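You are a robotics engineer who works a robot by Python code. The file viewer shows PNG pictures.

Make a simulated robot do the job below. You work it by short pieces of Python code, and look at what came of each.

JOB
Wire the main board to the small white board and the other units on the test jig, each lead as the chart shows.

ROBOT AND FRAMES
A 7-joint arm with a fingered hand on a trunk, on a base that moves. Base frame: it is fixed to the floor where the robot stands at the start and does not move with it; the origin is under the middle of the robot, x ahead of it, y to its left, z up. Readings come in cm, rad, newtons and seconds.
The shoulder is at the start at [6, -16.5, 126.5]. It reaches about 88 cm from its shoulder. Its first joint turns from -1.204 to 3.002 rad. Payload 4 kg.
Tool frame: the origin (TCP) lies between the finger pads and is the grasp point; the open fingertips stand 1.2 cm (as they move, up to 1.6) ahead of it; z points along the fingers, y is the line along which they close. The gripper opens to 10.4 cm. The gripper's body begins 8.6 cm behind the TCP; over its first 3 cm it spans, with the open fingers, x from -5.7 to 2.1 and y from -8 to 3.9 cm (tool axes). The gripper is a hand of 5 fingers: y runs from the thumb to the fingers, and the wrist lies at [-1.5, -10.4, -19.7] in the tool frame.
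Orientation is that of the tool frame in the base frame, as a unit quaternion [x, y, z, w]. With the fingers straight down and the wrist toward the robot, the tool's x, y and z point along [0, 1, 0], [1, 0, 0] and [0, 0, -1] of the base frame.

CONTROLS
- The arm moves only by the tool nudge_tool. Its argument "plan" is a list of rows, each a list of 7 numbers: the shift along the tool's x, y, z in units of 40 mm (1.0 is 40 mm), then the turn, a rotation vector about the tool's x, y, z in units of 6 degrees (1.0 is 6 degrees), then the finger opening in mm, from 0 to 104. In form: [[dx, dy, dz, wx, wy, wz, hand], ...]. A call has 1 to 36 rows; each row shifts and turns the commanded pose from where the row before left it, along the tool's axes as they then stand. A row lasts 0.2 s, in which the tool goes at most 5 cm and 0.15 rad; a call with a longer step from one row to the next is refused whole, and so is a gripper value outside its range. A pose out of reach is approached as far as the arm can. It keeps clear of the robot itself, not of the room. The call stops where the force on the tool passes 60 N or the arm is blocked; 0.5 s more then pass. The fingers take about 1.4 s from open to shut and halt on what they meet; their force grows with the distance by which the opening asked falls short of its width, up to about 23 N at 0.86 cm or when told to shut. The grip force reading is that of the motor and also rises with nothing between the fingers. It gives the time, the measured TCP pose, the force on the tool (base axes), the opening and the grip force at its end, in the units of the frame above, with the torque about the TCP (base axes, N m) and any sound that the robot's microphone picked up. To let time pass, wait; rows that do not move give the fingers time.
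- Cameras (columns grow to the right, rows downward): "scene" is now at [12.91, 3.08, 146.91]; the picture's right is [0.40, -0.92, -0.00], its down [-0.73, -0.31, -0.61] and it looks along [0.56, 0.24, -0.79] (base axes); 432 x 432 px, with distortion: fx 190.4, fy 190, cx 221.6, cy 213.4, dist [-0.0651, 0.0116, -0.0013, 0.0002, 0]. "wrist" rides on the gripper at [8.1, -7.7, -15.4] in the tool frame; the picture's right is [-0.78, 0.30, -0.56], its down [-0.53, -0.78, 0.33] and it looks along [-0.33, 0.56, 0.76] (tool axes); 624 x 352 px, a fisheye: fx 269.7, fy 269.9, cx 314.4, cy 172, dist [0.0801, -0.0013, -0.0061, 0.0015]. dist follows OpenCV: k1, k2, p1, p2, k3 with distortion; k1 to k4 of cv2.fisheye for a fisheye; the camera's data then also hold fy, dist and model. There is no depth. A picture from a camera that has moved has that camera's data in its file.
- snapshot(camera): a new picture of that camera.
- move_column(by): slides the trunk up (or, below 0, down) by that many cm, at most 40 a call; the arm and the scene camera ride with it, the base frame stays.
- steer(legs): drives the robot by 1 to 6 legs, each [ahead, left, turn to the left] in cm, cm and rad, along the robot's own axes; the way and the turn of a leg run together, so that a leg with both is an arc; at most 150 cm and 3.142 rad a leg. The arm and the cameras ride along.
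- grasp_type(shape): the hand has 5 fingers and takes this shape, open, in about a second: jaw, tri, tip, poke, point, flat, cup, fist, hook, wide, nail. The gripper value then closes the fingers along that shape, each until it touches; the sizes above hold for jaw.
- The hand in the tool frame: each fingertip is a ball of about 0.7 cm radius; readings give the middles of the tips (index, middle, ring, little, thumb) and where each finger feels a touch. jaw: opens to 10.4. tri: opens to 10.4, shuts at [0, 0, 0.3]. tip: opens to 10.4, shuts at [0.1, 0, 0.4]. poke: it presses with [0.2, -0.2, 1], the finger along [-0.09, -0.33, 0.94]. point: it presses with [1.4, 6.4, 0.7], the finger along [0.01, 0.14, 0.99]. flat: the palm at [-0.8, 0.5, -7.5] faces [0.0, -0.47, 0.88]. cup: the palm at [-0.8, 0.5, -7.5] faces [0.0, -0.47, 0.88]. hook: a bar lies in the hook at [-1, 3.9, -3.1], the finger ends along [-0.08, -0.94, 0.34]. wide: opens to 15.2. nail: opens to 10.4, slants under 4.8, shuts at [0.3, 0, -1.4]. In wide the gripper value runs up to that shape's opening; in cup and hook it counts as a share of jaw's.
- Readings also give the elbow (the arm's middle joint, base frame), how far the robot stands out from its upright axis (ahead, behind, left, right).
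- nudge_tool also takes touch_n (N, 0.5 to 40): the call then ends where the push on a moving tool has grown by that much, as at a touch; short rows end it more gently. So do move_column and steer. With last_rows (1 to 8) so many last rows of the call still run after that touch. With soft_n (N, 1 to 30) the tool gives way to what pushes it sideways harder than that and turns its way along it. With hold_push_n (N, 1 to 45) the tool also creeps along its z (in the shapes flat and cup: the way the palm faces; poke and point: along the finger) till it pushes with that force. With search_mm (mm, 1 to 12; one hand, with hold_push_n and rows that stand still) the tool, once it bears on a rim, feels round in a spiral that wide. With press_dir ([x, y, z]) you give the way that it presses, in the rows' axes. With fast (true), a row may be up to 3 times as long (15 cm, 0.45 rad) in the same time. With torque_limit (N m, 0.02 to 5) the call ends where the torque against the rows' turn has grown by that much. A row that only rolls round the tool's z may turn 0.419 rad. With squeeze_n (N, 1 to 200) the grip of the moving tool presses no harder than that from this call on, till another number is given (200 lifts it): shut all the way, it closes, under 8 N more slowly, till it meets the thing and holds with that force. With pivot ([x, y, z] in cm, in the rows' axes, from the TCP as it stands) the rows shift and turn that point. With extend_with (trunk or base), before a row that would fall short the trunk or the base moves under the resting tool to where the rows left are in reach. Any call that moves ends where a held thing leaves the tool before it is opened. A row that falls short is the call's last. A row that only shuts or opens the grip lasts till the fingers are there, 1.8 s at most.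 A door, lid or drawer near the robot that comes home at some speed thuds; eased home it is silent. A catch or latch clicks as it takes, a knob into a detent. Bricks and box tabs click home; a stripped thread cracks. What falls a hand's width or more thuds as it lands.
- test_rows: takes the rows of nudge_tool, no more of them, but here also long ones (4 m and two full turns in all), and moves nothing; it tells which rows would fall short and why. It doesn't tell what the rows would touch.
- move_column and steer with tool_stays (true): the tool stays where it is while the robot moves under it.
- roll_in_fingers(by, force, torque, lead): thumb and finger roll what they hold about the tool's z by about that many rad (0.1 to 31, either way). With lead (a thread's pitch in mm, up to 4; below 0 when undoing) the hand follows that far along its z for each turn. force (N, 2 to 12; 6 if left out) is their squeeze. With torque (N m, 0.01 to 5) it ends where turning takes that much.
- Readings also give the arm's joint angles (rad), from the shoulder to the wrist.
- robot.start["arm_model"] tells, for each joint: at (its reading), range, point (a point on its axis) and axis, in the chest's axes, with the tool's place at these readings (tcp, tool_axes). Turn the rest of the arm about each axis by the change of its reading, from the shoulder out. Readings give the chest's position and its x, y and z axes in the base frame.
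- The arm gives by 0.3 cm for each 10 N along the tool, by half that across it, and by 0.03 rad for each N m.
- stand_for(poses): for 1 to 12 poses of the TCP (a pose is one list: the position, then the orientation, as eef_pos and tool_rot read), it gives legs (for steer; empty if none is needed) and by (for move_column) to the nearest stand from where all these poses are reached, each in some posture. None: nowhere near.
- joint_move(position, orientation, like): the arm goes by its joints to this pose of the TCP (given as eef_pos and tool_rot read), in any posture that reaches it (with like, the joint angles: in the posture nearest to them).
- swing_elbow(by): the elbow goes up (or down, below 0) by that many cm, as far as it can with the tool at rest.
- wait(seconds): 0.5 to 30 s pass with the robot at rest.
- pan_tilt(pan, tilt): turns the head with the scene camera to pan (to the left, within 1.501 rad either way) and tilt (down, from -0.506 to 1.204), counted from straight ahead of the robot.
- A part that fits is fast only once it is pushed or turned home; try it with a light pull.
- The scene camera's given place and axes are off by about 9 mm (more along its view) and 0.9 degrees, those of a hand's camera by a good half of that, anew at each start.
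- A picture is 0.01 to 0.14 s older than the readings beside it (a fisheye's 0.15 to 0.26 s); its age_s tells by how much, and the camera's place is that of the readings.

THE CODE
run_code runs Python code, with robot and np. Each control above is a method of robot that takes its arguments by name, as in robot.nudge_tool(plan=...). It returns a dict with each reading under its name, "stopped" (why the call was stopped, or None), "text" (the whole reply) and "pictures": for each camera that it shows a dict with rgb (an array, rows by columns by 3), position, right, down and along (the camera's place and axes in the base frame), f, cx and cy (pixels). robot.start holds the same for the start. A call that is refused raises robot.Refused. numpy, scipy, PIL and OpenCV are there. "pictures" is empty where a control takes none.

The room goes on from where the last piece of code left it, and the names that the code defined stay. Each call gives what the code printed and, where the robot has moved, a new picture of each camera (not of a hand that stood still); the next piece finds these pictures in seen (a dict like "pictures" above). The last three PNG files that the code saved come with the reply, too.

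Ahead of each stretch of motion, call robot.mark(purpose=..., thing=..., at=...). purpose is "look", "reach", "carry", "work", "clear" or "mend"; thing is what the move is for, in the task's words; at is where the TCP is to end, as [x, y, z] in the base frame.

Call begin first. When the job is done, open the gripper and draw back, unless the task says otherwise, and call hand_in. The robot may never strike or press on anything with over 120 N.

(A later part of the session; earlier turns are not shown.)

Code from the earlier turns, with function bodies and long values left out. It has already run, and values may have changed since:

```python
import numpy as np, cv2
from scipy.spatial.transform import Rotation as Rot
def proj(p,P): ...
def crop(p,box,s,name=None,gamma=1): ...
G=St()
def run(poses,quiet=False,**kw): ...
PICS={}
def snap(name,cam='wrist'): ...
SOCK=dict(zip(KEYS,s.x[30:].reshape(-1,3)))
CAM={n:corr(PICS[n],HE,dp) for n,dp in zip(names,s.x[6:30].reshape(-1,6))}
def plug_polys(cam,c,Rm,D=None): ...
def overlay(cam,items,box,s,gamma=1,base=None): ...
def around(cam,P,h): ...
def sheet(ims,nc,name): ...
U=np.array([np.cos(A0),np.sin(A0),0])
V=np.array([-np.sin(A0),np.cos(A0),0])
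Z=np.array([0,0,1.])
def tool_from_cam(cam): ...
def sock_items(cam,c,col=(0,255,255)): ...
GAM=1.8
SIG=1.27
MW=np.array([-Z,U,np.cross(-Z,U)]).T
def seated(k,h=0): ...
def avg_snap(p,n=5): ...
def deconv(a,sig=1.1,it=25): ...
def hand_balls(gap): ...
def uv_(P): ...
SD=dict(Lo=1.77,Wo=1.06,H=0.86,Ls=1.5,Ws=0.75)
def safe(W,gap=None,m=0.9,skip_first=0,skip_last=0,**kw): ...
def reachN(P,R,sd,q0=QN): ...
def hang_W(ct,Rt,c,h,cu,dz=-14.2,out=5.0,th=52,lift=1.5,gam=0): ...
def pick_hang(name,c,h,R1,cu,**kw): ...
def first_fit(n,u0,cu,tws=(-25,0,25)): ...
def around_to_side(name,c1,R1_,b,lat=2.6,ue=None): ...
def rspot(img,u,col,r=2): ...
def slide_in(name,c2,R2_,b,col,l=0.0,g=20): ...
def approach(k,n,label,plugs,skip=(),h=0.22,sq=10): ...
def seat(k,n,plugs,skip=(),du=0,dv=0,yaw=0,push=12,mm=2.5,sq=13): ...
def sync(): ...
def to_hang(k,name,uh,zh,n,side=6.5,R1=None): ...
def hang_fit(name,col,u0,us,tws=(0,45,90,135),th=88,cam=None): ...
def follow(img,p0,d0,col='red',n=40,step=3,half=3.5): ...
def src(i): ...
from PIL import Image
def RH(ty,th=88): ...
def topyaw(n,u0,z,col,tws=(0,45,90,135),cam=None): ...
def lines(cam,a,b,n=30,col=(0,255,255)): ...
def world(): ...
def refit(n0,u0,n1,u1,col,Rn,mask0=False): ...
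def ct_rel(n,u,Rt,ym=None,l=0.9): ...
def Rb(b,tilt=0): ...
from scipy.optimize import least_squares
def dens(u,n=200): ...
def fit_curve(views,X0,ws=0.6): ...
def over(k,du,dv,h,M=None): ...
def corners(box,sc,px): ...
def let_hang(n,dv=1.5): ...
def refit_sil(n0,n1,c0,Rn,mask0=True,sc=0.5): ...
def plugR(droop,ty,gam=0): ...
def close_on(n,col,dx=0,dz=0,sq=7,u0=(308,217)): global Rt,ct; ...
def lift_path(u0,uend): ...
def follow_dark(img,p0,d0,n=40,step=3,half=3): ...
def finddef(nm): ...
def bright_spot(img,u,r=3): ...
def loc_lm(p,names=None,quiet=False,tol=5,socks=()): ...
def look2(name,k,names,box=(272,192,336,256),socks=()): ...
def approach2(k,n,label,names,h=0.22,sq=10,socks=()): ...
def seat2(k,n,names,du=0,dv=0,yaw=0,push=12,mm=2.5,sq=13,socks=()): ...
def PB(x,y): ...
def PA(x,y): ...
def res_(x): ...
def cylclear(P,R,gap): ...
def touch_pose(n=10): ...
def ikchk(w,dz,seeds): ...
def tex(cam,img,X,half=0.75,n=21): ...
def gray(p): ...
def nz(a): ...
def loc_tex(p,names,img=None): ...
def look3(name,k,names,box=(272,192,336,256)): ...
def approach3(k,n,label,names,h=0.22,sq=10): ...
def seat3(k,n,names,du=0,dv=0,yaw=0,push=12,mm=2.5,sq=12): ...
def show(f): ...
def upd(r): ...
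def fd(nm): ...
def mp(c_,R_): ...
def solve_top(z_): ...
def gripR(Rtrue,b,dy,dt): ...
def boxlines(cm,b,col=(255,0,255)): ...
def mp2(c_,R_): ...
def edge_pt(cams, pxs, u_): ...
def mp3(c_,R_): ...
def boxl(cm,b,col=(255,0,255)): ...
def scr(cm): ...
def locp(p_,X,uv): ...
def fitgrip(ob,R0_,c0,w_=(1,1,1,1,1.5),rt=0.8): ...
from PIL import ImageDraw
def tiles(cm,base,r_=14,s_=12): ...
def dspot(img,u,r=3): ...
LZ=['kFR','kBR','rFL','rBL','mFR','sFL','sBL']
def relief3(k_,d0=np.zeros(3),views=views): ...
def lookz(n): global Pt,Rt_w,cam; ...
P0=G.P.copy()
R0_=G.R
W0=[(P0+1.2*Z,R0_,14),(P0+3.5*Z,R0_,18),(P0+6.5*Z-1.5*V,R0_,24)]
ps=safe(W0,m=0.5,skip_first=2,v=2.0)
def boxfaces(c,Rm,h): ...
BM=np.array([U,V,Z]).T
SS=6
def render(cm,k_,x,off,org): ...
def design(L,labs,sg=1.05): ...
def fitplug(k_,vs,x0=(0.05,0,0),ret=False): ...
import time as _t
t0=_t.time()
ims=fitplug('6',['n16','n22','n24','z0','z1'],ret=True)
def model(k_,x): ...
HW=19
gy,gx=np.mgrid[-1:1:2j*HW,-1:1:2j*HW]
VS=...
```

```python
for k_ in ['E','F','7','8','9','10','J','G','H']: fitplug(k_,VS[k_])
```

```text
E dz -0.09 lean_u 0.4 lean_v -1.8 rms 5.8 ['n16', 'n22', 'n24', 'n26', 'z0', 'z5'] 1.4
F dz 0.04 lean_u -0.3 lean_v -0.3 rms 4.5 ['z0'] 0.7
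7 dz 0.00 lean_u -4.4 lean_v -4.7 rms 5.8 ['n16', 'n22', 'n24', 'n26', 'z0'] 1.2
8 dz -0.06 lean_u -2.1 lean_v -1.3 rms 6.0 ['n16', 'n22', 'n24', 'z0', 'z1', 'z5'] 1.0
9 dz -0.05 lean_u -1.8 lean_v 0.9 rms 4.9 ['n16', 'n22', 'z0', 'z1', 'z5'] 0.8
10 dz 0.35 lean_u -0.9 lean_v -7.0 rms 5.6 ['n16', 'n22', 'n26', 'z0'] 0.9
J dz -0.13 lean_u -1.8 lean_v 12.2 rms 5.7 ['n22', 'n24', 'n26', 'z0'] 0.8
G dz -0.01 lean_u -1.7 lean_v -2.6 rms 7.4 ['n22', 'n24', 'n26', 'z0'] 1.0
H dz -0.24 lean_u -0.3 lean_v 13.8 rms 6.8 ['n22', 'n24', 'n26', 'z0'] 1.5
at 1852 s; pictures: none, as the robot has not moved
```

```python
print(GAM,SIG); print(fd('deconv')); print(fd('fit6')[:1800]); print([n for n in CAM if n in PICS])
```

```text
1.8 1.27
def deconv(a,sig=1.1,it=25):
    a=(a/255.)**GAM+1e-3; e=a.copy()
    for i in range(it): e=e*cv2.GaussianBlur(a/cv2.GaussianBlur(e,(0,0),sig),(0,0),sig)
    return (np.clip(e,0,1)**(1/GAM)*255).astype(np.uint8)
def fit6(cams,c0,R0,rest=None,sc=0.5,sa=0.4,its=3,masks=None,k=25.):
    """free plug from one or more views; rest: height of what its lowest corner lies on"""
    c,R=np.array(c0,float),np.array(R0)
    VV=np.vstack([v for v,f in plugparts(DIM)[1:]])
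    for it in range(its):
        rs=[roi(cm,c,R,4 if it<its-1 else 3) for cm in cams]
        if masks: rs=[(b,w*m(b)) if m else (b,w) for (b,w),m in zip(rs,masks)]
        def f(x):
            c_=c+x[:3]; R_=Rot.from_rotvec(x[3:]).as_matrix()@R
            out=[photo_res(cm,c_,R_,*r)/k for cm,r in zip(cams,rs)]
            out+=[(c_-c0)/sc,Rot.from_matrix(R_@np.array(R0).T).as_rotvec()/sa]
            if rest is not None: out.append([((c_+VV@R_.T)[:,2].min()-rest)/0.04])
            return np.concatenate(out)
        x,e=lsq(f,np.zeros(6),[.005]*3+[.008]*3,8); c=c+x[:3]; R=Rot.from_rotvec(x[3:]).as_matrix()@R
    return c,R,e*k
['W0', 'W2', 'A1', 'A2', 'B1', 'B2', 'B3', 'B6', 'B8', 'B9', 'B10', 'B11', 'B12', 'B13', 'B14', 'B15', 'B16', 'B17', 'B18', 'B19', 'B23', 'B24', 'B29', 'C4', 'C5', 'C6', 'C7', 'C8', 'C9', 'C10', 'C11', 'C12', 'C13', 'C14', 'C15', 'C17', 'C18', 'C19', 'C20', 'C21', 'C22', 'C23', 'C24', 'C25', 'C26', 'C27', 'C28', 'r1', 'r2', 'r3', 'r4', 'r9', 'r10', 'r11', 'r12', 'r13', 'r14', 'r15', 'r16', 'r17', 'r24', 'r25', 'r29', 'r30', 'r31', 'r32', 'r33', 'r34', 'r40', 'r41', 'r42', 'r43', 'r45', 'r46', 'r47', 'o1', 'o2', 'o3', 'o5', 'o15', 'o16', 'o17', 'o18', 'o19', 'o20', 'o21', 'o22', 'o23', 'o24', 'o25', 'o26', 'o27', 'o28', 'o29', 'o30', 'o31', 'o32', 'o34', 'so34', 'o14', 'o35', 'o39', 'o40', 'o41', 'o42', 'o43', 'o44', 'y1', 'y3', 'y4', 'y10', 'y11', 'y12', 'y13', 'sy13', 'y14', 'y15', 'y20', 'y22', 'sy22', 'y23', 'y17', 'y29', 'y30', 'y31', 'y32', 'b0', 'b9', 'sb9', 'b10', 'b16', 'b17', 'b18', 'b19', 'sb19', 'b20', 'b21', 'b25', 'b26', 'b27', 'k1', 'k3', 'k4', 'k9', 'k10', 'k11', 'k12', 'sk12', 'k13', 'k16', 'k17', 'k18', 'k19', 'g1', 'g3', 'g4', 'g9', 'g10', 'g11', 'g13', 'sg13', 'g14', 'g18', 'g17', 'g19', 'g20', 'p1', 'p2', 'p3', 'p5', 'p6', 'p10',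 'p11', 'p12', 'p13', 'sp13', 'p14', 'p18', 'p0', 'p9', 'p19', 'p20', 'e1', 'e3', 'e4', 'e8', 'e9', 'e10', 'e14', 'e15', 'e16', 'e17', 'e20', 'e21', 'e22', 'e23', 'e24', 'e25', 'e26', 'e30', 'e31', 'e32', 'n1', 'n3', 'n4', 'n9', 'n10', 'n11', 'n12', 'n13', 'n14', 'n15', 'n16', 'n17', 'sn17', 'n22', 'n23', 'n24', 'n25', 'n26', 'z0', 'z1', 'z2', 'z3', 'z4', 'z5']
at 1852 s; pictures: none, as the robot has not moved
```

```python
ALLV=['y10','y11','y12','y29','y30','y31','b0','b16','b17','b18','b25','b26','k9','k10','k11','k17','k18','g9','g10','g11','g17','g18','g19','p0','p9','p10','p11','p12','p18','p19','p20','e8','e9','e14','e15','e20','e30','e31','n9','n11','n14','n16','n22','n23','n24','n26','z0','z1','z3','z5']
since={'1':'y10','K':'y10','3':'y10','C':'y10','2':'y10','A':'y10','5':'b0','B':'b0','4':'k9','D':'k9','9':'g9','J':'g9','7':'p0','G':'p0','8':'p18','E':'e8','H':'e30','10':'n9','F':'z0'}
def visible(v,k_):
    p_=PICS[v]; cm=CAM[v]; X=SOCK[k_]+0.6*Z; u_=proj(cm,X)[0]
    if not(22<u_[0]<600 and 22<u_[1]<330): return False
    Pt_,R_=tool_from_cam(cm); B=hand_balls(max(10,10*(p_.get('gap') or 0))); B=B[~((B[:,0]>6))]; C=Pt_+R_.apply(B[:,:3]); o=np.array(cm['position']); d_=(X-o); L=np.linalg.norm(d_); d_/=L
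    t=(C-o)@d_; dist=np.linalg.norm(C-o-t[:,None]*d_,axis=1); return bool(np.all((dist>B[:,3]+1.0*t/L+0.3)|(t>L+1)|(t<0))) and u_[0]<400
def pickviews(k_,n=9):
    vs=[v for v in ALLV[ALLV.index(since[k_]):] if visible(v,k_)]; out=[]
    vs.sort(key=lambda v:np.linalg.norm(CAM[v]['position']-SOCK[k_]))
    for v in vs:
        if all(np.linalg.norm(CAM[v]['position']-CAM[w]['position'])>2.5 for w in out): out.append(v)
    return out[:n]
def design(L,labs,sg=1.2):
    return np.stack([cv2.GaussianBlur(cv2.resize((L==l).astype(np.float32),(2*HW*2,2*HW*2),interpolation=cv2.INTER_AREA),(0,0),sg*2).reshape(2*HW,2,2*HW,2).mean((1,3)) for l in labs],-1)
def fitplug(k_,vs,x0=(0.05,0,0),ret=False,its=8):
    data=[]
    for v in vs:
        cm=CAM[v]; c_=proj(cm,SOCK[k_]+0.55*Z)[0]; org=np.round(c_).astype(int)-HW
        if org.min()<0 or org[0]+2*HW>624 or org[1]+2*HW>352: continue
        I=(PICS[v]['rgb'][org[1]:org[1]+2*HW,org[0]:org[0]+2*HW].astype(np.float32)/255)**GAM; L=render(cm,k_,np.array(x0),np.zeros(2),org)
        labs=[0]+[l for l in range(1,14) if (L==l).sum()>SS*SS*3 and l!=7]; m=cv2.dilate((cv2.resize((L>0).astype(np.float32),(2*HW,2*HW),interpolation=cv2.INTER_AREA)>0.3).astype(np.uint8),np.ones((5,5),np.uint8))>0
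        sc=255/GAM*(I[m]+0.02)**(1/GAM-1); data.append([v,cm,org,I,labs,m,np.ones(m.sum()),sc])
    def res1(d_,x,off,pred=False):
        v,cm,org,I,labs,m,w,sc=d_; L=render(cm,k_,x,off,org); L[L==7]=14; M=design(L,labs+[14]); A=np.concatenate([M[...,:-1],M[...,:1]*np.stack([gx,gy,gx*gy,gx*gx,gy*gy],-1)],-1); y=I-M[...,-1:]*0.015; ww=w*sc.mean(1)
        c=np.linalg.lstsq(np.r_[A[m]*ww[:,None],3*np.eye(A.shape[-1])],np.r_[y[m]*ww[:,None],np.zeros((A.shape[-1],3))],rcond=None)[0]
        if pred: return A@c+M[...,-1:]*0.015
        return (A[m]@c-y[m])*sc
    x=np.array(x0,float); offs=np.zeros((len(data),2))
    for it in range(its):
        rows=[];rh=[]
        for i,d_ in enumerate(data):
            r0=res1(d_,x,offs[i]); e=np.linalg.norm(r0,axis=1); d_[6]=1/np.sqrt(1+(e/15)**2); w=d_[6][:,None]; r0=res1(d_,x,offs[i]); J=np.zeros((r0.size,3+2*len(data)))
            for j,h in enumerate((0.05,0.025,0.025)): dx=np.zeros(3); dx[j]=h; J[:,j]=((res1(d_,x+dx,offs[i])-res1(d_,x-dx,offs[i]))*w).ravel()/(2*h)
            for j in range(2): dx=np.zeros(2); dx[j]=0.35; J[:,3+2*i+j]=((res1(d_,x,offs[i]+dx)-res1(d_,x,offs[i]-dx))*w).ravel()/0.7
            rows.append(J); rh.append((r0*w).ravel())
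        J=np.concatenate(rows); r_=np.concatenate(rh); Pm_=np.diag(np.r_[0,200,200,np.full(2*len(data),35.)]); z=np.r_[x,offs.ravel()]
        st_=-np.linalg.solve(J.T@J+Pm_**2,J.T@r_+Pm_**2@z)*1.3; x+=st_[:3]; offs+=st_[3:].reshape(-1,2)
    print(k_,'dz %.2f lean_u %.1f lean_v %.1f'%(x[0],np.degrees(x[1]),np.degrees(x[2])),'rms %.1f'%np.sqrt(np.mean(r_**2)),[d_[0] for d_ in data],np.abs(offs).mean().round(1))
    if ret: return np.concatenate([np.concatenate([d_[3],np.clip(res1(d_,x,offs[i],True),0,1)*d_[5][...,None]],0) for i,d_ in enumerate(data)],1)**(1/GAM)*255
out=[]
fitplug('6',['n16','n22','n24','z0','z1']); fitplug('6',['z5'])
for k_ in ['D','4','2','5']: out.append(fitplug(k_,pickviews(k_),ret=True))
wmax=max(o_.shape[1] for o_ in out); a=np.concatenate([np.pad(o_,((0,0),(0,wmax-o_.shape[1]),(0,0))) for o_ in out],0).astype(np.uint8); crop(a,(0,0,a.shape[1],a.shape[0]),5,'a.png',gamma=0.8)
```

```text
6 dz 0.27 lean_u -7.0 lean_v 0.7 rms 4.4 ['n16', 'n22', 'n24', 'z0', 'z1'] 0.4
6 dz 0.03 lean_u 0.5 lean_v 1.0 rms 4.3 ['z5'] 0.3
D dz 0.00 lean_u 1.7 lean_v 1.2 rms 5.4 ['g11', 'n14', 'z3', 'p20', 'e8', 'g19', 'n26', 'e14', 'z5'] 0.5
4 dz -0.02 lean_u -5.9 lean_v -1.7 rms 4.8 ['k11', 'n14', 'p12', 'g11', 'e31', 'p20', 'e9', 'g19', 'k18'] 0.2
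2 dz -0.03 lean_u 0.4 lean_v -0.2 rms 4.8 ['k11', 'e31', 'y12', 'p12', 'n14', 'g11', 'k18', 'b18', 'b16'] 0.2
5 dz 0.06 lean_u 2.8 lean_v -2.5 rms 5.8 ['k11', 'p12', 'n14', 'g11', 'b18', 'b16', 'p20', 'e9', 'g19'] 0.6
at 1852 s; pictures: a.png
```

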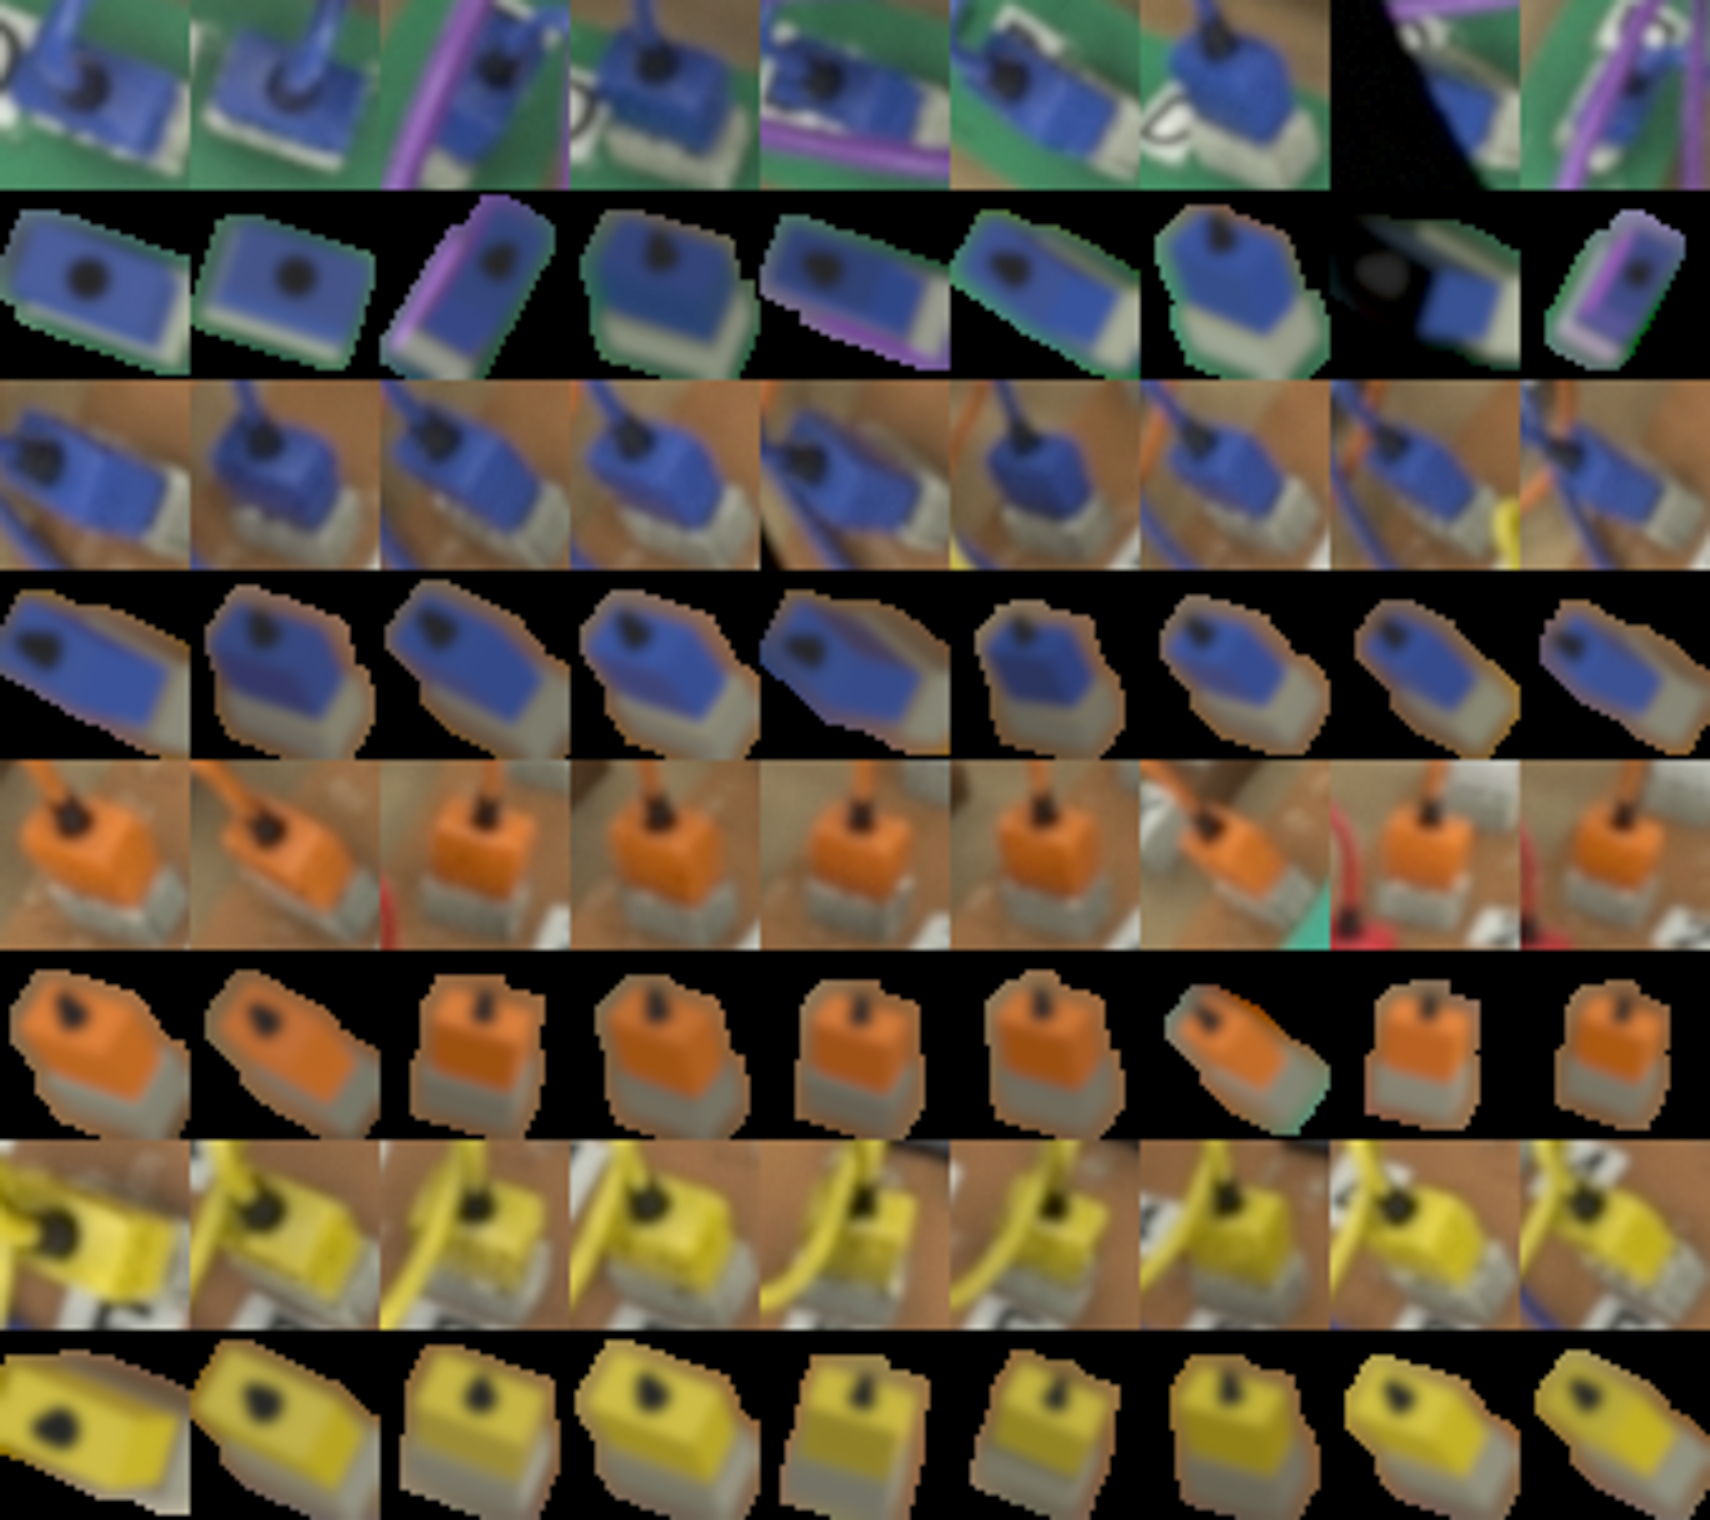

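```python
out=[]
for k_ in ['1','K','3','A','B','C']: out.append(fitplug(k_,pickviews(k_,8),ret=True))
wmax=max(o_.shape[1] for o_ in out); a=np.concatenate([np.pad(o_,((0,0),(0,wmax-o_.shape[1]),(0,0))) for o_ in out],0).astype(np.uint8); crop(a,(0,0,a.shape[1],a.shape[0]),4,'a.png',gamma=0.9)
```

```text
1 dz 0.26 lean_u 0.5 lean_v -2.5 rms 5.2 ['k11', 'e31', 'p12', 'y12', 'b26', 'n11', 'g11', 'k18'] 0.5
K dz 0.12 lean_u 6.2 lean_v 2.2 rms 5.7 ['b26', 'k11', 'y12', 'e31', 'p12', 'n14', 'g11', 'b18'] 0.4
3 dz 0.14 lean_u -0.9 lean_v -2.3 rms 4.7 ['k11', 'y12', 'p12', 'n14', 'e31', 'g11', 'b18', 'b16'] 0.4
A dz 0.23 lean_u -3.2 lean_v -0.2 rms 5.4 ['y29', 'b26', 'y12', 'n14', 'p12', 'b18', 'g11', 'b16'] 0.5
B dz 0.11 lean_u 1.4 lean_v -0.9 rms 5.4 ['b26', 'n14', 'b18', 'b16', 'g11', 'b0', 'p20', 'z3'] 0.2
C dz 0.21 lean_u -2.2 lean_v -2.0 rms 5.4 ['y29', 'b26', 'y12', 'n14', 'b18', 'b16', 'b0', 'p20'] 0.5
at 1852 s; pictures: a.png
```

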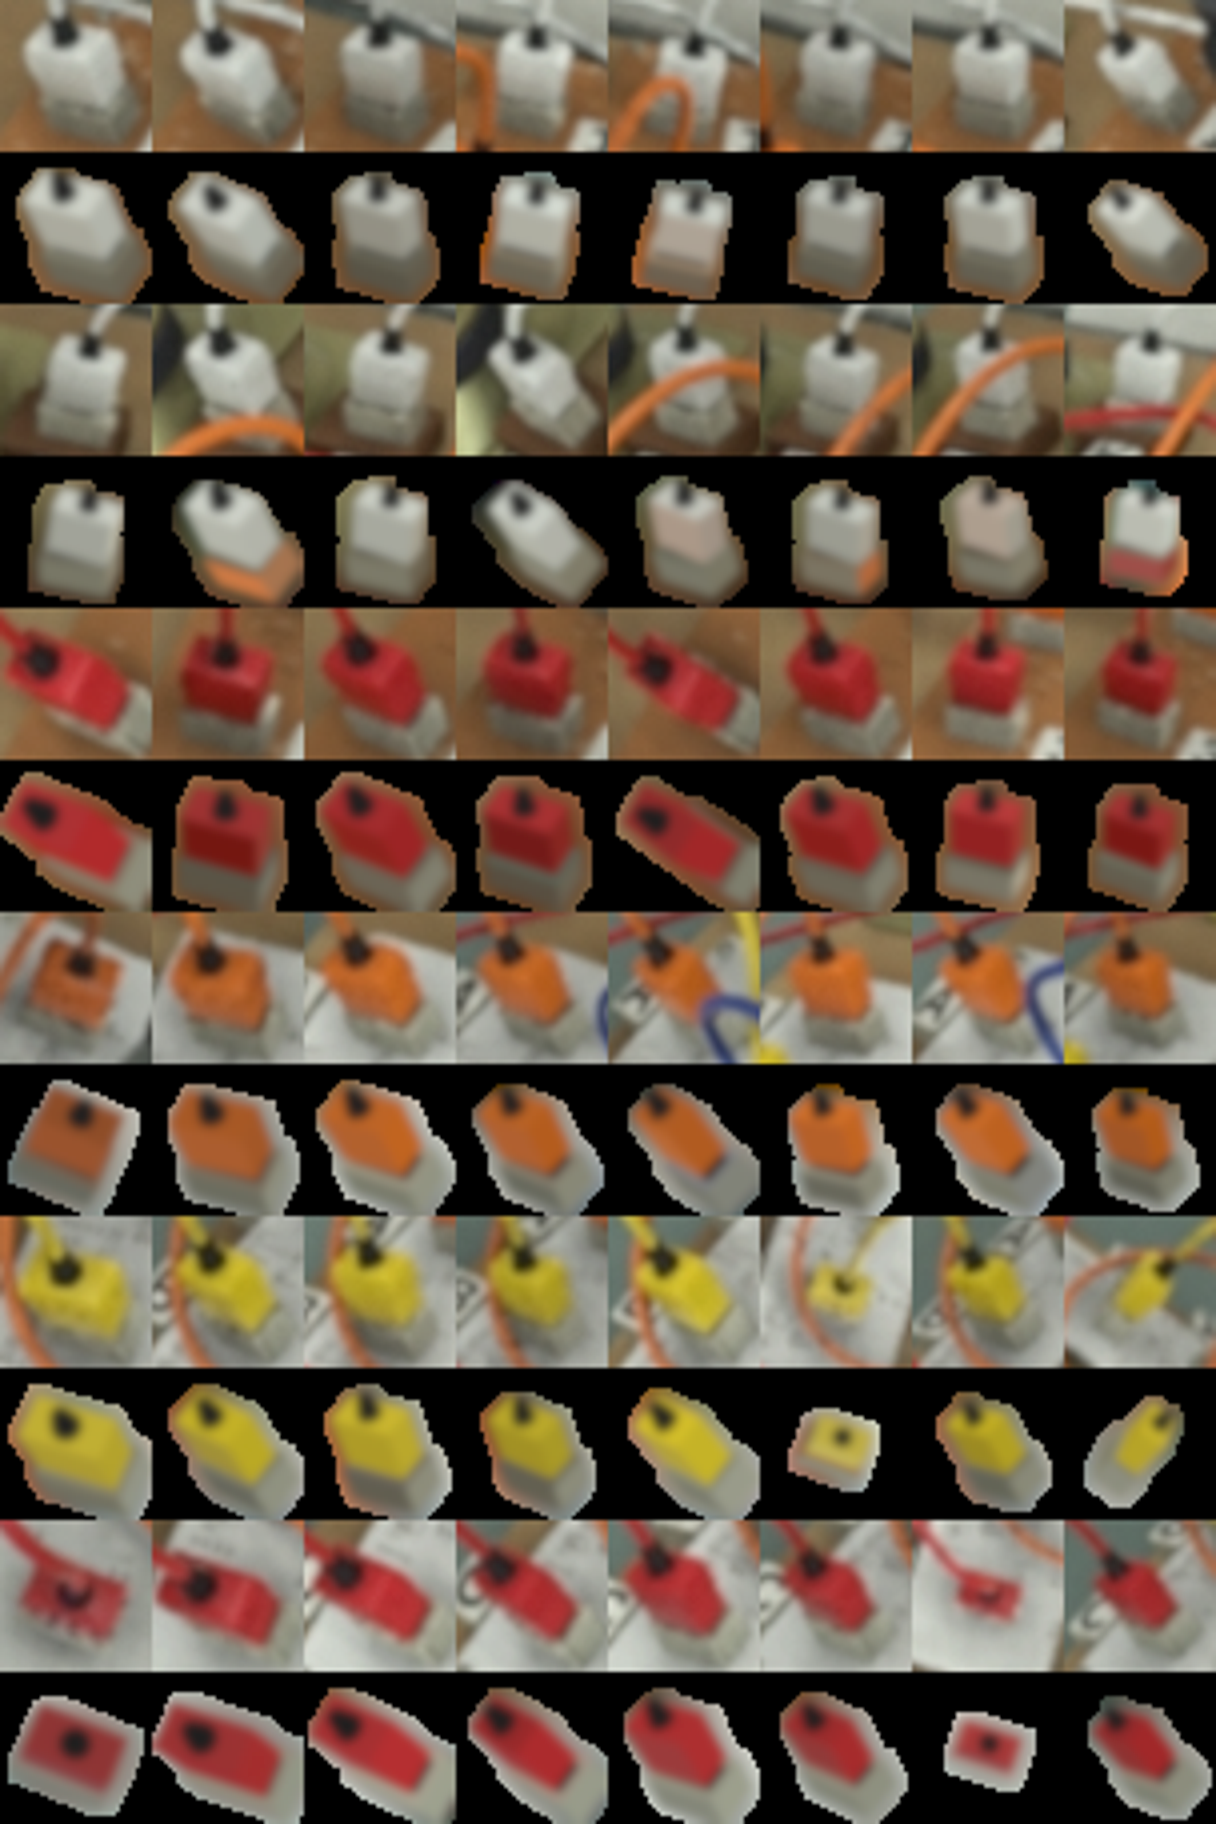

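```python
out=[]
for k_ in ['7','8','9','10','E','G','H','J','F']:
    vs=pickviews(k_,8)
    if not vs: vs=['z0']
    out.append(fitplug(k_,vs,ret=True))
wmax=max(o_.shape[1] for o_ in out); a=np.concatenate([np.pad(o_,((0,0),(0,wmax-o_.shape[1]),(0,0))) for o_ in out],0).astype(np.uint8); crop(a,(0,0,a.shape[1],a.shape[0]),3,'a.png',gamma=0.8)
```

```text
7 dz -0.06 lean_u -4.0 lean_v 0.1 rms 5.7 ['p12', 'z3', 'e14', 'e8', 'e20', 'n26', 'e15', 'z5'] 0.4
8 dz -0.11 lean_u -2.9 lean_v -1.2 rms 5.3 ['e14', 'z3', 'e20', 'e8', 'e15', 'p20', 'z5', 'n26'] 0.4
9 dz -0.19 lean_u -1.4 lean_v 4.0 rms 4.4 ['e31', 'e14', 'g11', 'g19', 'e9', 'g17', 'e15', 'p20'] 0.5
10 dz 0.42 lean_u 0.3 lean_v -10.5 rms 5.1 ['n16', 'n26', 'n22', 'z0'] 0.3
E dz -0.11 lean_u 2.2 lean_v -1.0 rms 5.4 ['z3', 'n11', 'e8', 'n26', 'e20', 'z5', 'n22', 'n16'] 0.5
G dz -0.03 lean_u 0.0 lean_v -1.6 rms 5.6 ['e14', 'e15', 'n26', 'p0', 'z0'] 0.4
H dz -0.21 lean_u -4.2 lean_v 3.7 rms 4.8 ['z0'] 0.9
J dz -0.08 lean_u -1.7 lean_v 6.1 rms 4.6 ['e14', 'g19', 'e9', 'e15', 'p20', 'n26', 'n22', 'p9'] 0.3
F dz 0.06 lean_u 0.9 lean_v -2.0 rms 4.2 ['z0'] 0.6
at 1852 s; pictures: none, as the robot has not moved
```

```python
def render(cm,k_,x,off,org):
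    Rl=Rot.from_rotvec(x[1]*V-x[2]*U).as_matrix()@BM; piv=SOCK[k_]-0.3*Z; at=lambda h:piv+x[0]*Z+Rl[:,2]*(0.3+h)
    S=boxfaces(SOCK[k_]-0.43*Z,BM,(0.9,0.55,0.43)); B_=boxfaces(at(0.68),Rl,(0.795,0.42,0.68)); g_=max(x[0],0)+0.02; N_=boxfaces(at(-g_/2),Rl,(0.7,0.29,g_/2))
    an=np.arange(12)*np.pi/6; ring=lambda h,r:at(h)+r*(np.cos(an)[:,None]*Rl[:,0]+np.sin(an)[:,None]*Rl[:,1]); rel=np.r_[ring(1.36,0.3),ring(1.86,0.18)]
    L=np.zeros((2*HW*SS,2*HW*SS),np.uint8); o=np.array(cm['position'])
    def px(P): return np.round(((proj(cm,P)+off-org+0.5)*SS-0.5)*16).astype(np.int32)
    for lab,(P,n) in list(zip(range(1,7),S))+list(zip(range(8,12),N_))+list(zip(range(8,14),B_)):
        if n@(o-P[0])>0: cv2.fillConvexPoly(L,px(P),lab,shift=4)
    cv2.fillConvexPoly(L,cv2.convexHull(px(rel)),14,shift=4); return L
fitplug('6',['n16','n22','n24','z0','z1'],its=6); fitplug('6',['z5'])
for k_ in ['2','4','1','A','C','3']: fitplug(k_,pickviews(k_,8),its=7)
```

```text
6 dz 0.36 lean_u -5.4 lean_v -2.4 rms 4.5 ['n16', 'n22', 'n24', 'z0', 'z1'] 0.3
6 dz 0.04 lean_u 0.4 lean_v 0.8 rms 4.3 ['z5'] 0.3
2 dz -0.06 lean_u 0.2 lean_v 1.3 rms 4.7 ['k11', 'e31', 'y12', 'p12', 'n14', 'g11', 'k18', 'b18'] 0.2
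4 dz -0.09 lean_u -5.5 lean_v -1.8 rms 4.7 ['k11', 'n14', 'p12', 'g11', 'e31', 'p20', 'e9', 'g19'] 0.5
1 dz -0.01 lean_u -1.3 lean_v 0.5 rms 5.2 ['k11', 'e31', 'p12', 'y12', 'b26', 'n11', 'g11', 'k18'] 0.7
A dz 0.19 lean_u -4.7 lean_v 0.7 rms 5.4 ['y29', 'b26', 'y12', 'n14', 'p12', 'b18', 'g11', 'b16'] 0.5
C dz 0.19 lean_u -4.3 lean_v -1.9 rms 5.3 ['y29', 'b26', 'y12', 'n14', 'b18', 'b16', 'b0', 'p20'] 0.5
3 dz 0.05 lean_u -1.7 lean_v -1.6 rms 4.6 ['k11', 'y12', 'p12', 'n14', 'e31', 'g11', 'b18', 'b16'] 0.4
at 1852 s; pictures: none, as the robot has not moved
```

```python
def tile(v,k_,r_=19,s_=9):
    cm=CAM[v]; b_=deconv(PICS[v]['rgb'].astype(float),it=8); cm['rgb']=PICS[v]['rgb']
    im=overlay(cm,[((255,0,255),uv) for l,uv in plug_polys(cm,seated(k_),MW) if l>1][-3:]+sock_items(cm,SOCK[k_],(0,255,0))[:1],around(cm,seated(k_),r_),s_,0.75,base=b_); ImageDraw.Draw(im).text((5,5),k_+' '+v,fill=(255,255,0)); return im
rows={'1':['k11','e31','p12','y12','k18'],'2':['k11','e31','p12','y12','k18'],'A':['b26','y12','n14','b18','n26'],'C':['b26','y12','n14','b18','n26'],'10':['n16','n26','n24','z1','z5']}
sheet([tile(v,k_) for k_ in rows for v in rows[k_]],5,'a.png')
```

```text
Traceback (most recent call last):
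  File "code618", line 5, in <module>
    sheet([tile(v,k_) for k_ in rows for v in rows[k_]],5,'a.png')
           ~~~~^^^^^^
  File "code618", line 3, in tile
    im=overlay(cm,[((255,0,255),uv) for l,uv in plug_polys(cm,seated(k_),MW) if l>1][-3:]+sock_items(cm,SOCK[k_],(0,255,0))[:1],around(cm,seated(k_),r_),s_,0.75,base=b_); ImageDraw.Draw(im).text((5,5),k_+' '+v,fill=(255,255,0)); return im
                                                ~~~~~~~~~~^^^^^^^^^^^^^^^^^^
TypeError: boxfaces() takes 3 positional arguments but 4 were given
at 1852 s; pictures: none, as the robot has not moved
```

```python
bf3=boxfaces; old=None
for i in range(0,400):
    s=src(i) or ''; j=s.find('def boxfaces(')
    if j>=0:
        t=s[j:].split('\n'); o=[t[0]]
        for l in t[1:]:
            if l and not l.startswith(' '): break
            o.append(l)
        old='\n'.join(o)
exec(old); bf4=boxfaces
def boxfaces(*a): return bf3(*a) if len(a)==3 else bf4(*a)
sheet([tile(v,k_) for k_ in rows for v in rows[k_]],5,'a.png')
```

```text
at 1852 s; pictures: a.png
```

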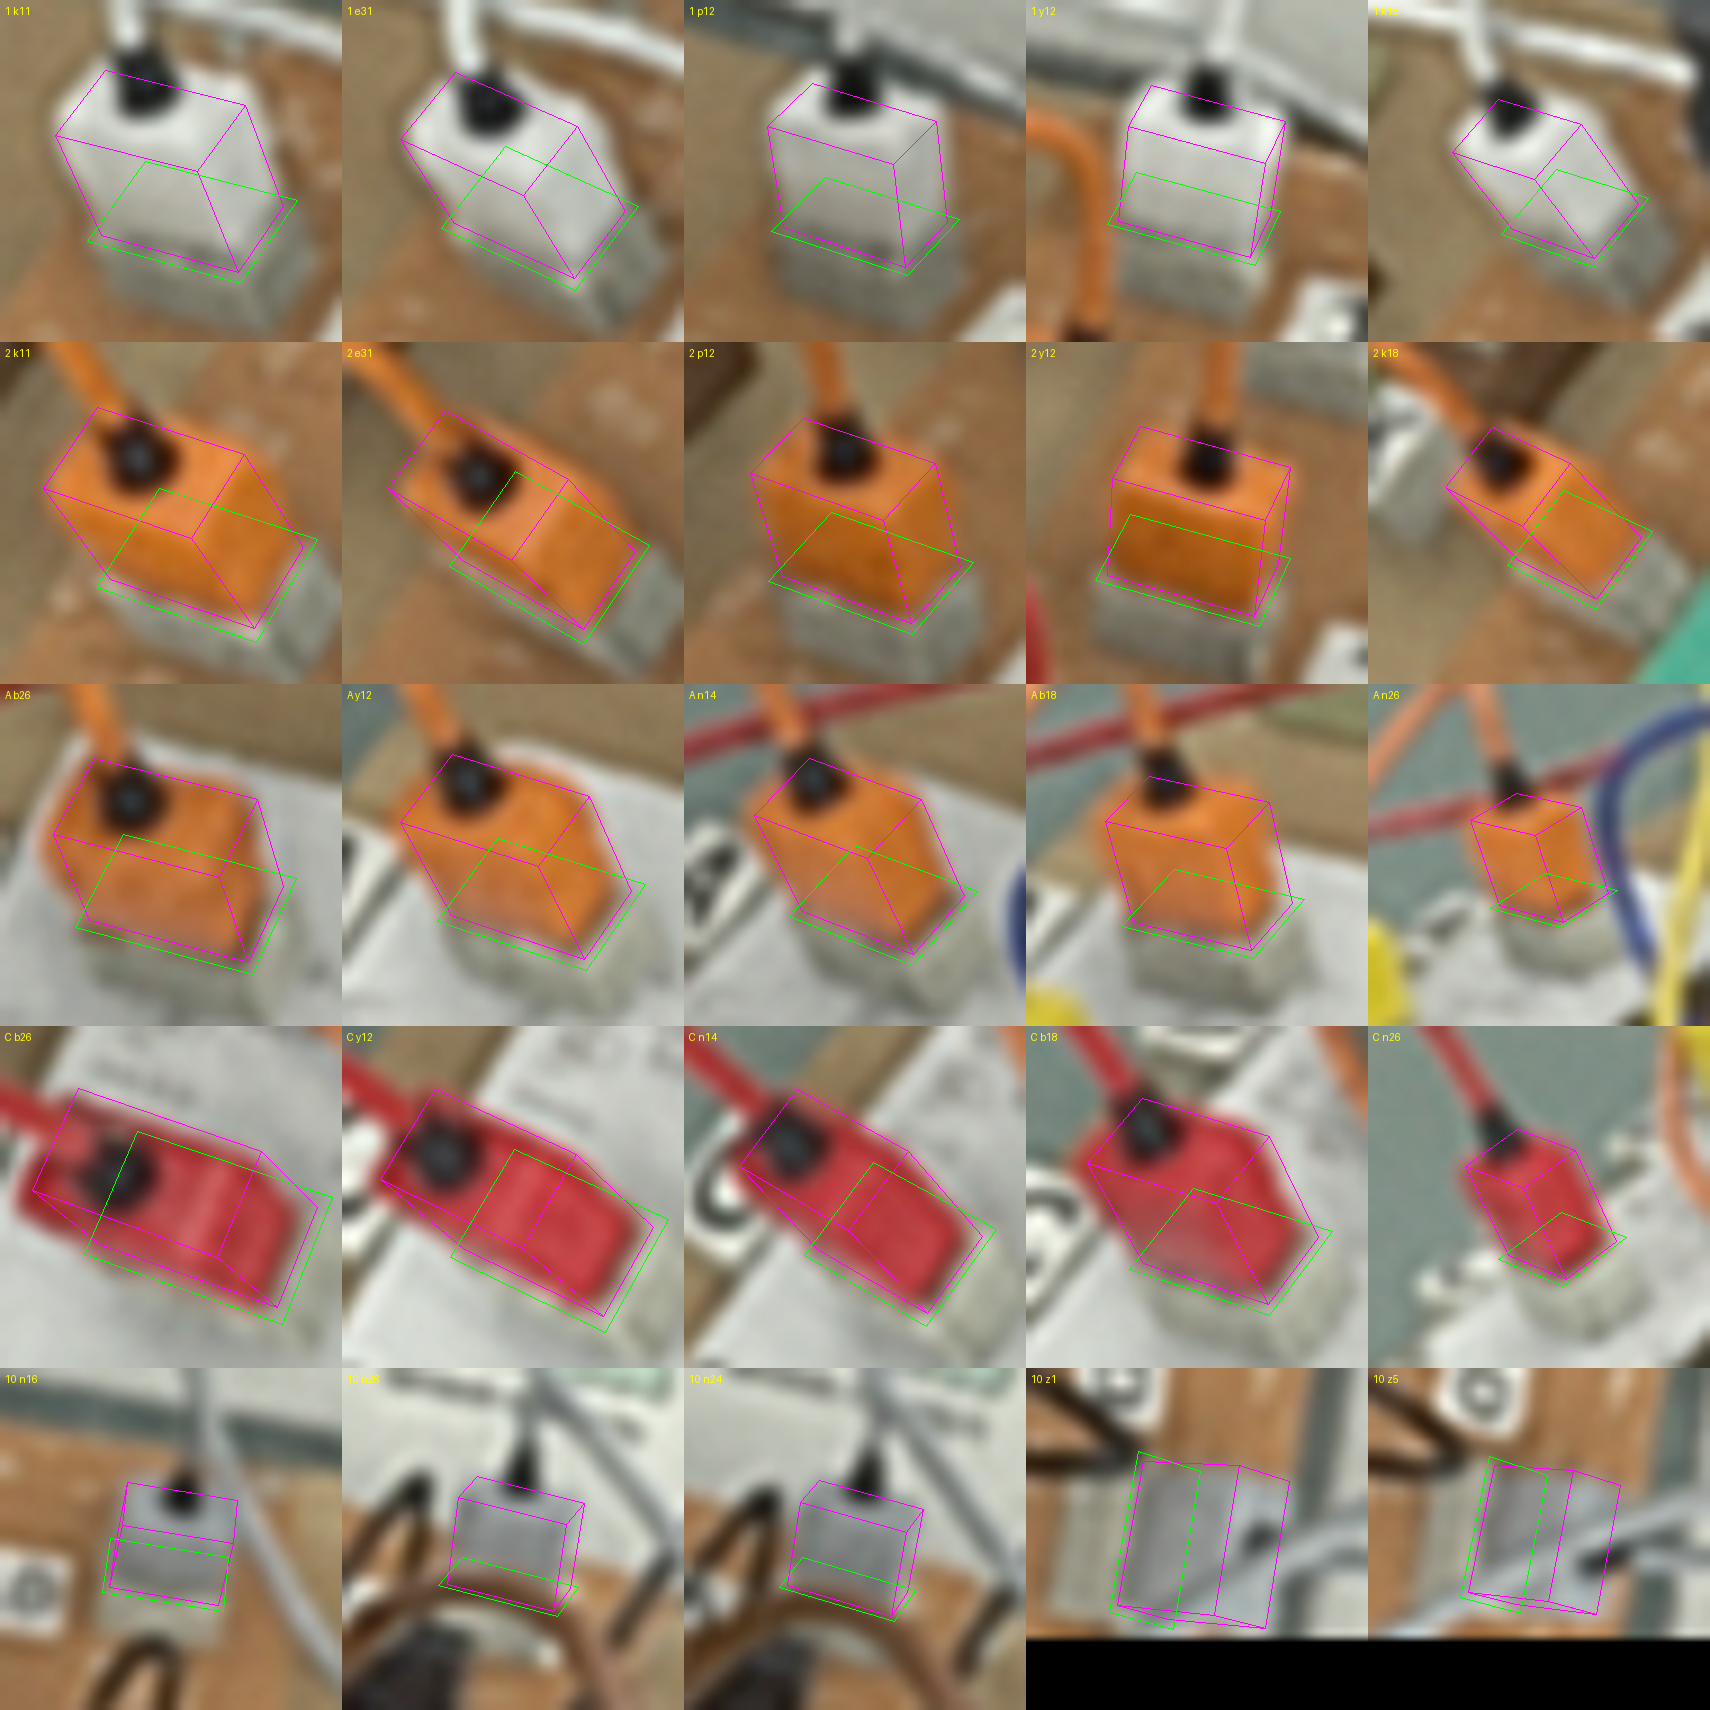

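```python
print({k_:uv_(SOCK[k_]).round(2).tolist() for k_ in SOCK})
for k_ in ['B','K','5','D']: fitplug(k_,pickviews(k_,8),its=7)
pre_=[v for v in CAM if v in PICS and v[0] in 'ABCWr' and not v.startswith('s')]
ims=[]
for k_ in 'AC':
    vs=[v for v in pre_ if list(CAM).index(v)<list(CAM).index('r40') and 'P' in PICS[v] and visible(v,k_)]; vs.sort(key=lambda v:np.linalg.norm(CAM[v]['position']-SOCK[k_])); print(k_,[(v,uv_(CAM[v]['position']-SOCK[k_]).round(0).tolist()) for v in vs[:8]])
    for v in vs[:5]:
        cm=CAM[v]; cm['rgb']=PICS[v]['rgb']; im=overlay(cm,sock_items(cm,SOCK[k_],(0,255,0)),around(cm,SOCK[k_],17),10,0.9,base=deconv(PICS[v]['rgb'].astype(float),it=8)); ImageDraw.Draw(im).text((5,5),k_+' '+v,fill=(255,0,0)); ims.append(im)
sheet(ims,5,'a.png')
```

```text
{'1': [82.22, 21.07, 81.16], '2': [82.22, 16.56, 81.16], '3': [82.21, 12.04, 81.15], '4': [82.21, 7.53, 81.14], '5': [87.54, 6.52, 81.16], '6': [92.84, 6.53, 81.14], '7': [97.86, 7.53, 81.17], '8': [97.87, 12.06, 81.15], '9': [97.85, 16.57, 81.15], '10': [97.84, 21.12, 81.15], 'A': [73.21, 9.04, 81.15], 'B': [73.21, 5.52, 81.16], 'C': [73.21, 2.0, 81.15], 'D': [91.55, 0.3, 81.16], 'E': [97.27, 0.3, 81.14], 'F': [105.1, 0.71, 81.16], 'G': [104.88, 10.76, 81.16], 'H': [104.89, 7.14, 81.16], 'J': [103.87, 19.6, 81.17], 'K': [76.2, 19.07, 81.15]}
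B dz 0.06 lean_u 0.1 lean_v 0.4 rms 5.4 ['b26', 'n14', 'b18', 'b16', 'g11', 'b0', 'p20', 'z3'] 0.2
K dz 0.06 lean_u 5.9 lean_v 3.4 rms 5.7 ['b26', 'k11', 'y12', 'e31', 'p12', 'n14', 'g11', 'b18'] 0.5
5 dz 0.00 lean_u 1.7 lean_v -2.8 rms 5.7 ['k11', 'p12', 'n14', 'g11', 'b18', 'b16', 'p20', 'e9'] 0.7
D dz 0.00 lean_u 1.2 lean_v 1.1 rms 5.3 ['g11', 'n14', 'z3', 'p20', 'e8', 'g19', 'n26', 'e14'] 0.4
A [('B11', [10.0, -7.0, 5.0]), ('B9', [10.0, -8.0, 4.0]), ('B12', [10.0, -7.0, 5.0]), ('B10', [10.0, -7.0, 5.0]), ('B8', [10.0, -7.0, 6.0]), ('B6', [11.0, -9.0, 11.0]), ('C22', [10.0, 2.0, 15.0]), ('B14', [10.0, -1.0, 15.0])]
C [('r15', [8.0, 0.0, 16.0]), ('r16', [8.0, 1.0, 16.0]), ('r14', [9.0, 1.0, 16.0]), ('r13', [9.0, -0.0, 17.0]), ('B13', [10.0, 6.0, 16.0]), ('B17', [11.0, 6.0, 16.0]), ('r12', [9.0, 2.0, 18.0]), ('r11', [9.0, 2.0, 18.0])]
at 1852 s; pictures: a.png
```

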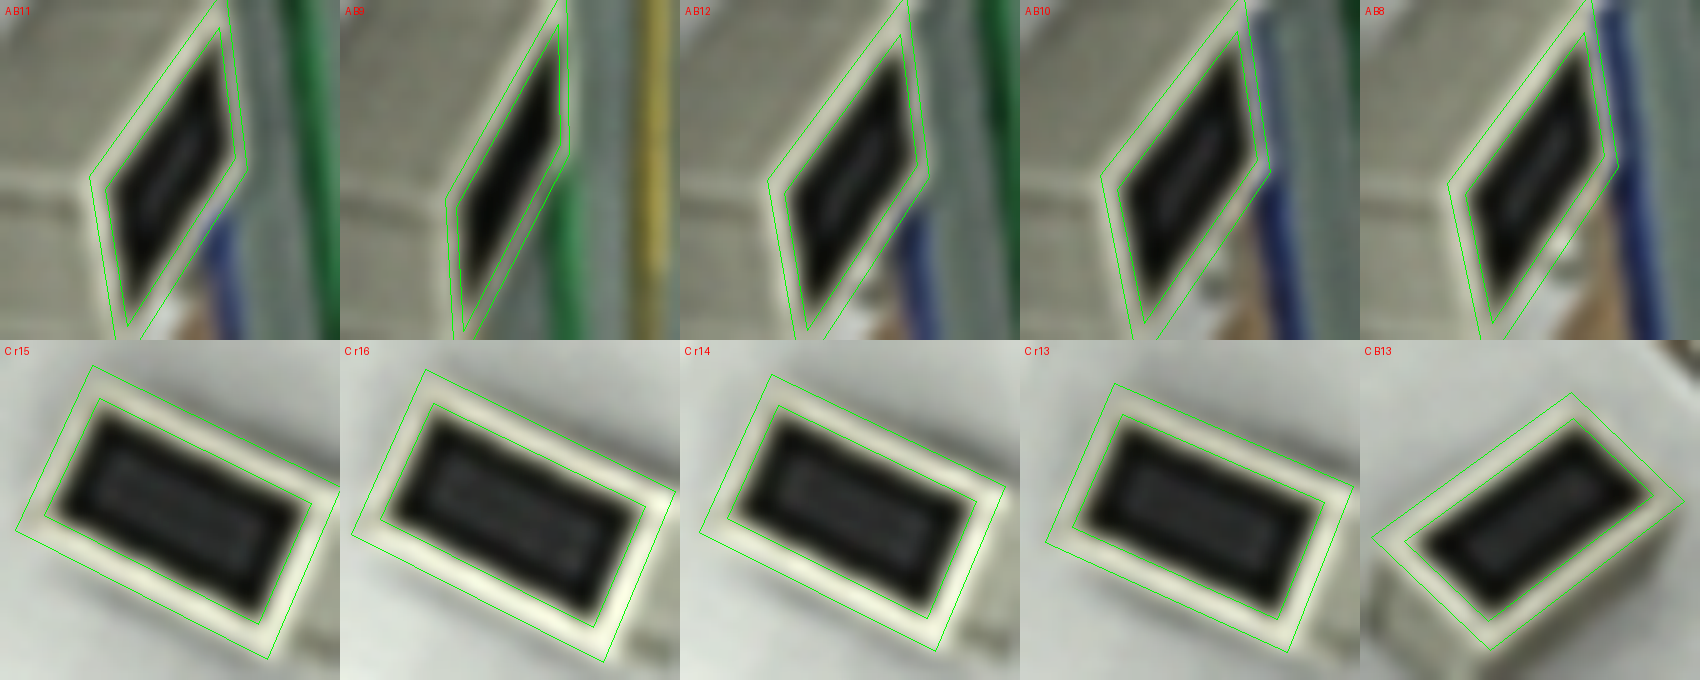

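```python
def relspot(v,k_,ch,d0=np.zeros(3)):
    cm=CAM[v]; up=proj(cm,SOCK[k_]+1.6*Z+d0)[0]; g=(PICS[v]['rgb'][...,ch].astype(np.float32)/255)**GAM; dist=np.linalg.norm(cm['position']-SOCK[k_]); r=max(2.2,0.42*285/dist); u_=up.copy()
    for it in range(6):
        x,y=int(round(u_[0])),int(round(u_[1])); yy,xx=np.mgrid[y-8:y+9,x-8:x+9]; a=g[y-8:y+9,x-8:x+9]; m=np.hypot(xx-u_[0],yy-u_[1])<r+0.7; lo=a[m].min(); hi=np.percentile(a[m],85); w=np.maximum(lo+0.4*(hi-lo)-a,0)*m; u_=np.array([(w*xx).sum(),(w*yy).sum()])/w.sum()
    return u_,up
vs=[v for v in ALLV[ALLV.index('b0'):]+['z2','z4','n10','n12','n13','n15','n25'] if all(visible(v,k_) for k_ in 'ABC')]
ang=lambda v:np.degrees(np.arccos((CAM[v]['position']-SOCK['B'])[2]/np.linalg.norm(CAM[v]['position']-SOCK['B'])))
print([(v,round(ang(v)),round(np.linalg.norm(CAM[v]['position']-SOCK['B']))) for v in vs])
for lim in (45,52,60):
    vv=[v for v in vs if ang(v)<lim and np.linalg.norm(CAM[v]['position']-SOCK['B'])<36]; print(lim,vv)
    for k_ in 'ABC':
        ob=[(CAM[v],)+relspot(v,k_,0) for v in vv]; ob=[(cm,u_) for cm,u_,up in ob if np.linalg.norm(u_-up)<4]
        o=least_squares(lambda X_:np.concatenate([proj(cm,X_)[0]-b_ for cm,b_ in ob]),SOCK[k_]+1.6*Z,loss='soft_l1',f_scale=0.4); print('  ',k_,uv_(o.x-SOCK[k_]),len(ob),round(np.std(o.fun),2))
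for k_,ch in (('2',0),('3',0),('4',2),('5',0),('D',2),('1',0),('K',0)):
    vv=[v for v in ALLV[ALLV.index(since[k_]):] if visible(v,k_) and np.linalg.norm(CAM[v]['position']-SOCK[k_])<33 and (CAM[v]['position']-SOCK[k_])[2]/np.linalg.norm(CAM[v]['position']-SOCK[k_])>np.cos(np.radians(52))]
    ob=[(CAM[v],)+relspot(v,k_,ch) for v in vv]; ob=[(cm,u_) for cm,u_,up in ob if np.linalg.norm(u_-up)<4]
    o=least_squares(lambda X_:np.concatenate([proj(cm,X_)[0]-b_ for cm,b_ in ob]),SOCK[k_]+1.6*Z,loss='soft_l1',f_scale=0.4); print(k_,uv_(o.x-SOCK[k_]),len(ob),round(np.std(o.fun),2))
for nm,vv in (('6 before',['n16','z1','n22','n23','n24','z0']),):
    ob=[(CAM[v],relspot(v,'6',0,0.2*Z-0.1*U)[0]) for v in vv]; o=least_squares(lambda X_:np.concatenate([proj(cm,X_)[0]-b_ for cm,b_ in ob]),SOCK['6']+1.6*Z,loss='soft_l1',f_scale=0.4); print(nm,uv_(o.x-SOCK['6']),round(np.std(o.fun),2))
```

```text
[('b0', 16, 32), ('b16', 47, 29), ('b17', 49, 28), ('b18', 51, 28), ('b25', 30, 22), ('b26', 30, 22), ('p0', 49, 45), ('p9', 57, 45), ('p18', 55, 34), ('p19', 55, 33), ('p20', 58, 33), ('n9', 46, 28), ('n11', 47, 27), ('n14', 47, 27), ('n16', 42, 36), ('n22', 62, 42), ('n23', 64, 40), ('n24', 65, 39), ('n26', 66, 39), ('z0', 58, 50), ('z1', 56, 34), ('z3', 58, 34), ('z5', 51, 37), ('z2', 57, 34), ('z4', 59, 33), ('n10', 46, 27), ('n12', 49, 27), ('n13', 47, 27), ('n15', 47, 27), ('n25', 65, 39)]
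45 ['b0', 'b25', 'b26', 'n16']
   A [-0.22  0.01  1.58] 4 0.39
   B [ 0.02 -0.01  1.57] 4 0.33
   C [-0.07 -0.14  1.64] 4 0.52
52 ['b0', 'b16', 'b17', 'b18', 'b25', 'b26', 'n9', 'n11', 'n14', 'n16', 'n10', 'n12', 'n13', 'n15']
   A [-0.14 -0.04  1.76] 14 0.55
   B [ 0.09 -0.02  1.73] 14 0.51
   C [-0.   -0.13  1.78] 14 0.59
60 ['b0', 'b16', 'b17', 'b18', 'b25', 'b26', 'p18', 'p19', 'p20', 'n9', 'n11', 'n14', 'n16', 'z1', 'z3', 'z2', 'z4', 'n10', 'n12', 'n13', 'n15']
   A [-0.13 -0.03  1.78] 21 0.51
   B [ 0.09 -0.    1.73] 21 0.49
   C [ 0.01 -0.13  1.8 ] 21 0.52
2 [0.05 0.03 1.58] 18 0.38
3 [-0.07 -0.04  1.65] 24 0.44
4 [-0.12 -0.06  1.63] 23 0.48
5 [-0.04 -0.03  1.49] 27 0.5
D [0.09 0.   1.65] 24 0.96
1 [-0.05  0.19  1.68] 12 0.41
K [0.2  0.23 1.67] 9 0.33
6 before [-0.11 -0.16  1.95] 0.53
at 1852 s; pictures: none, as the robot has not moved
```

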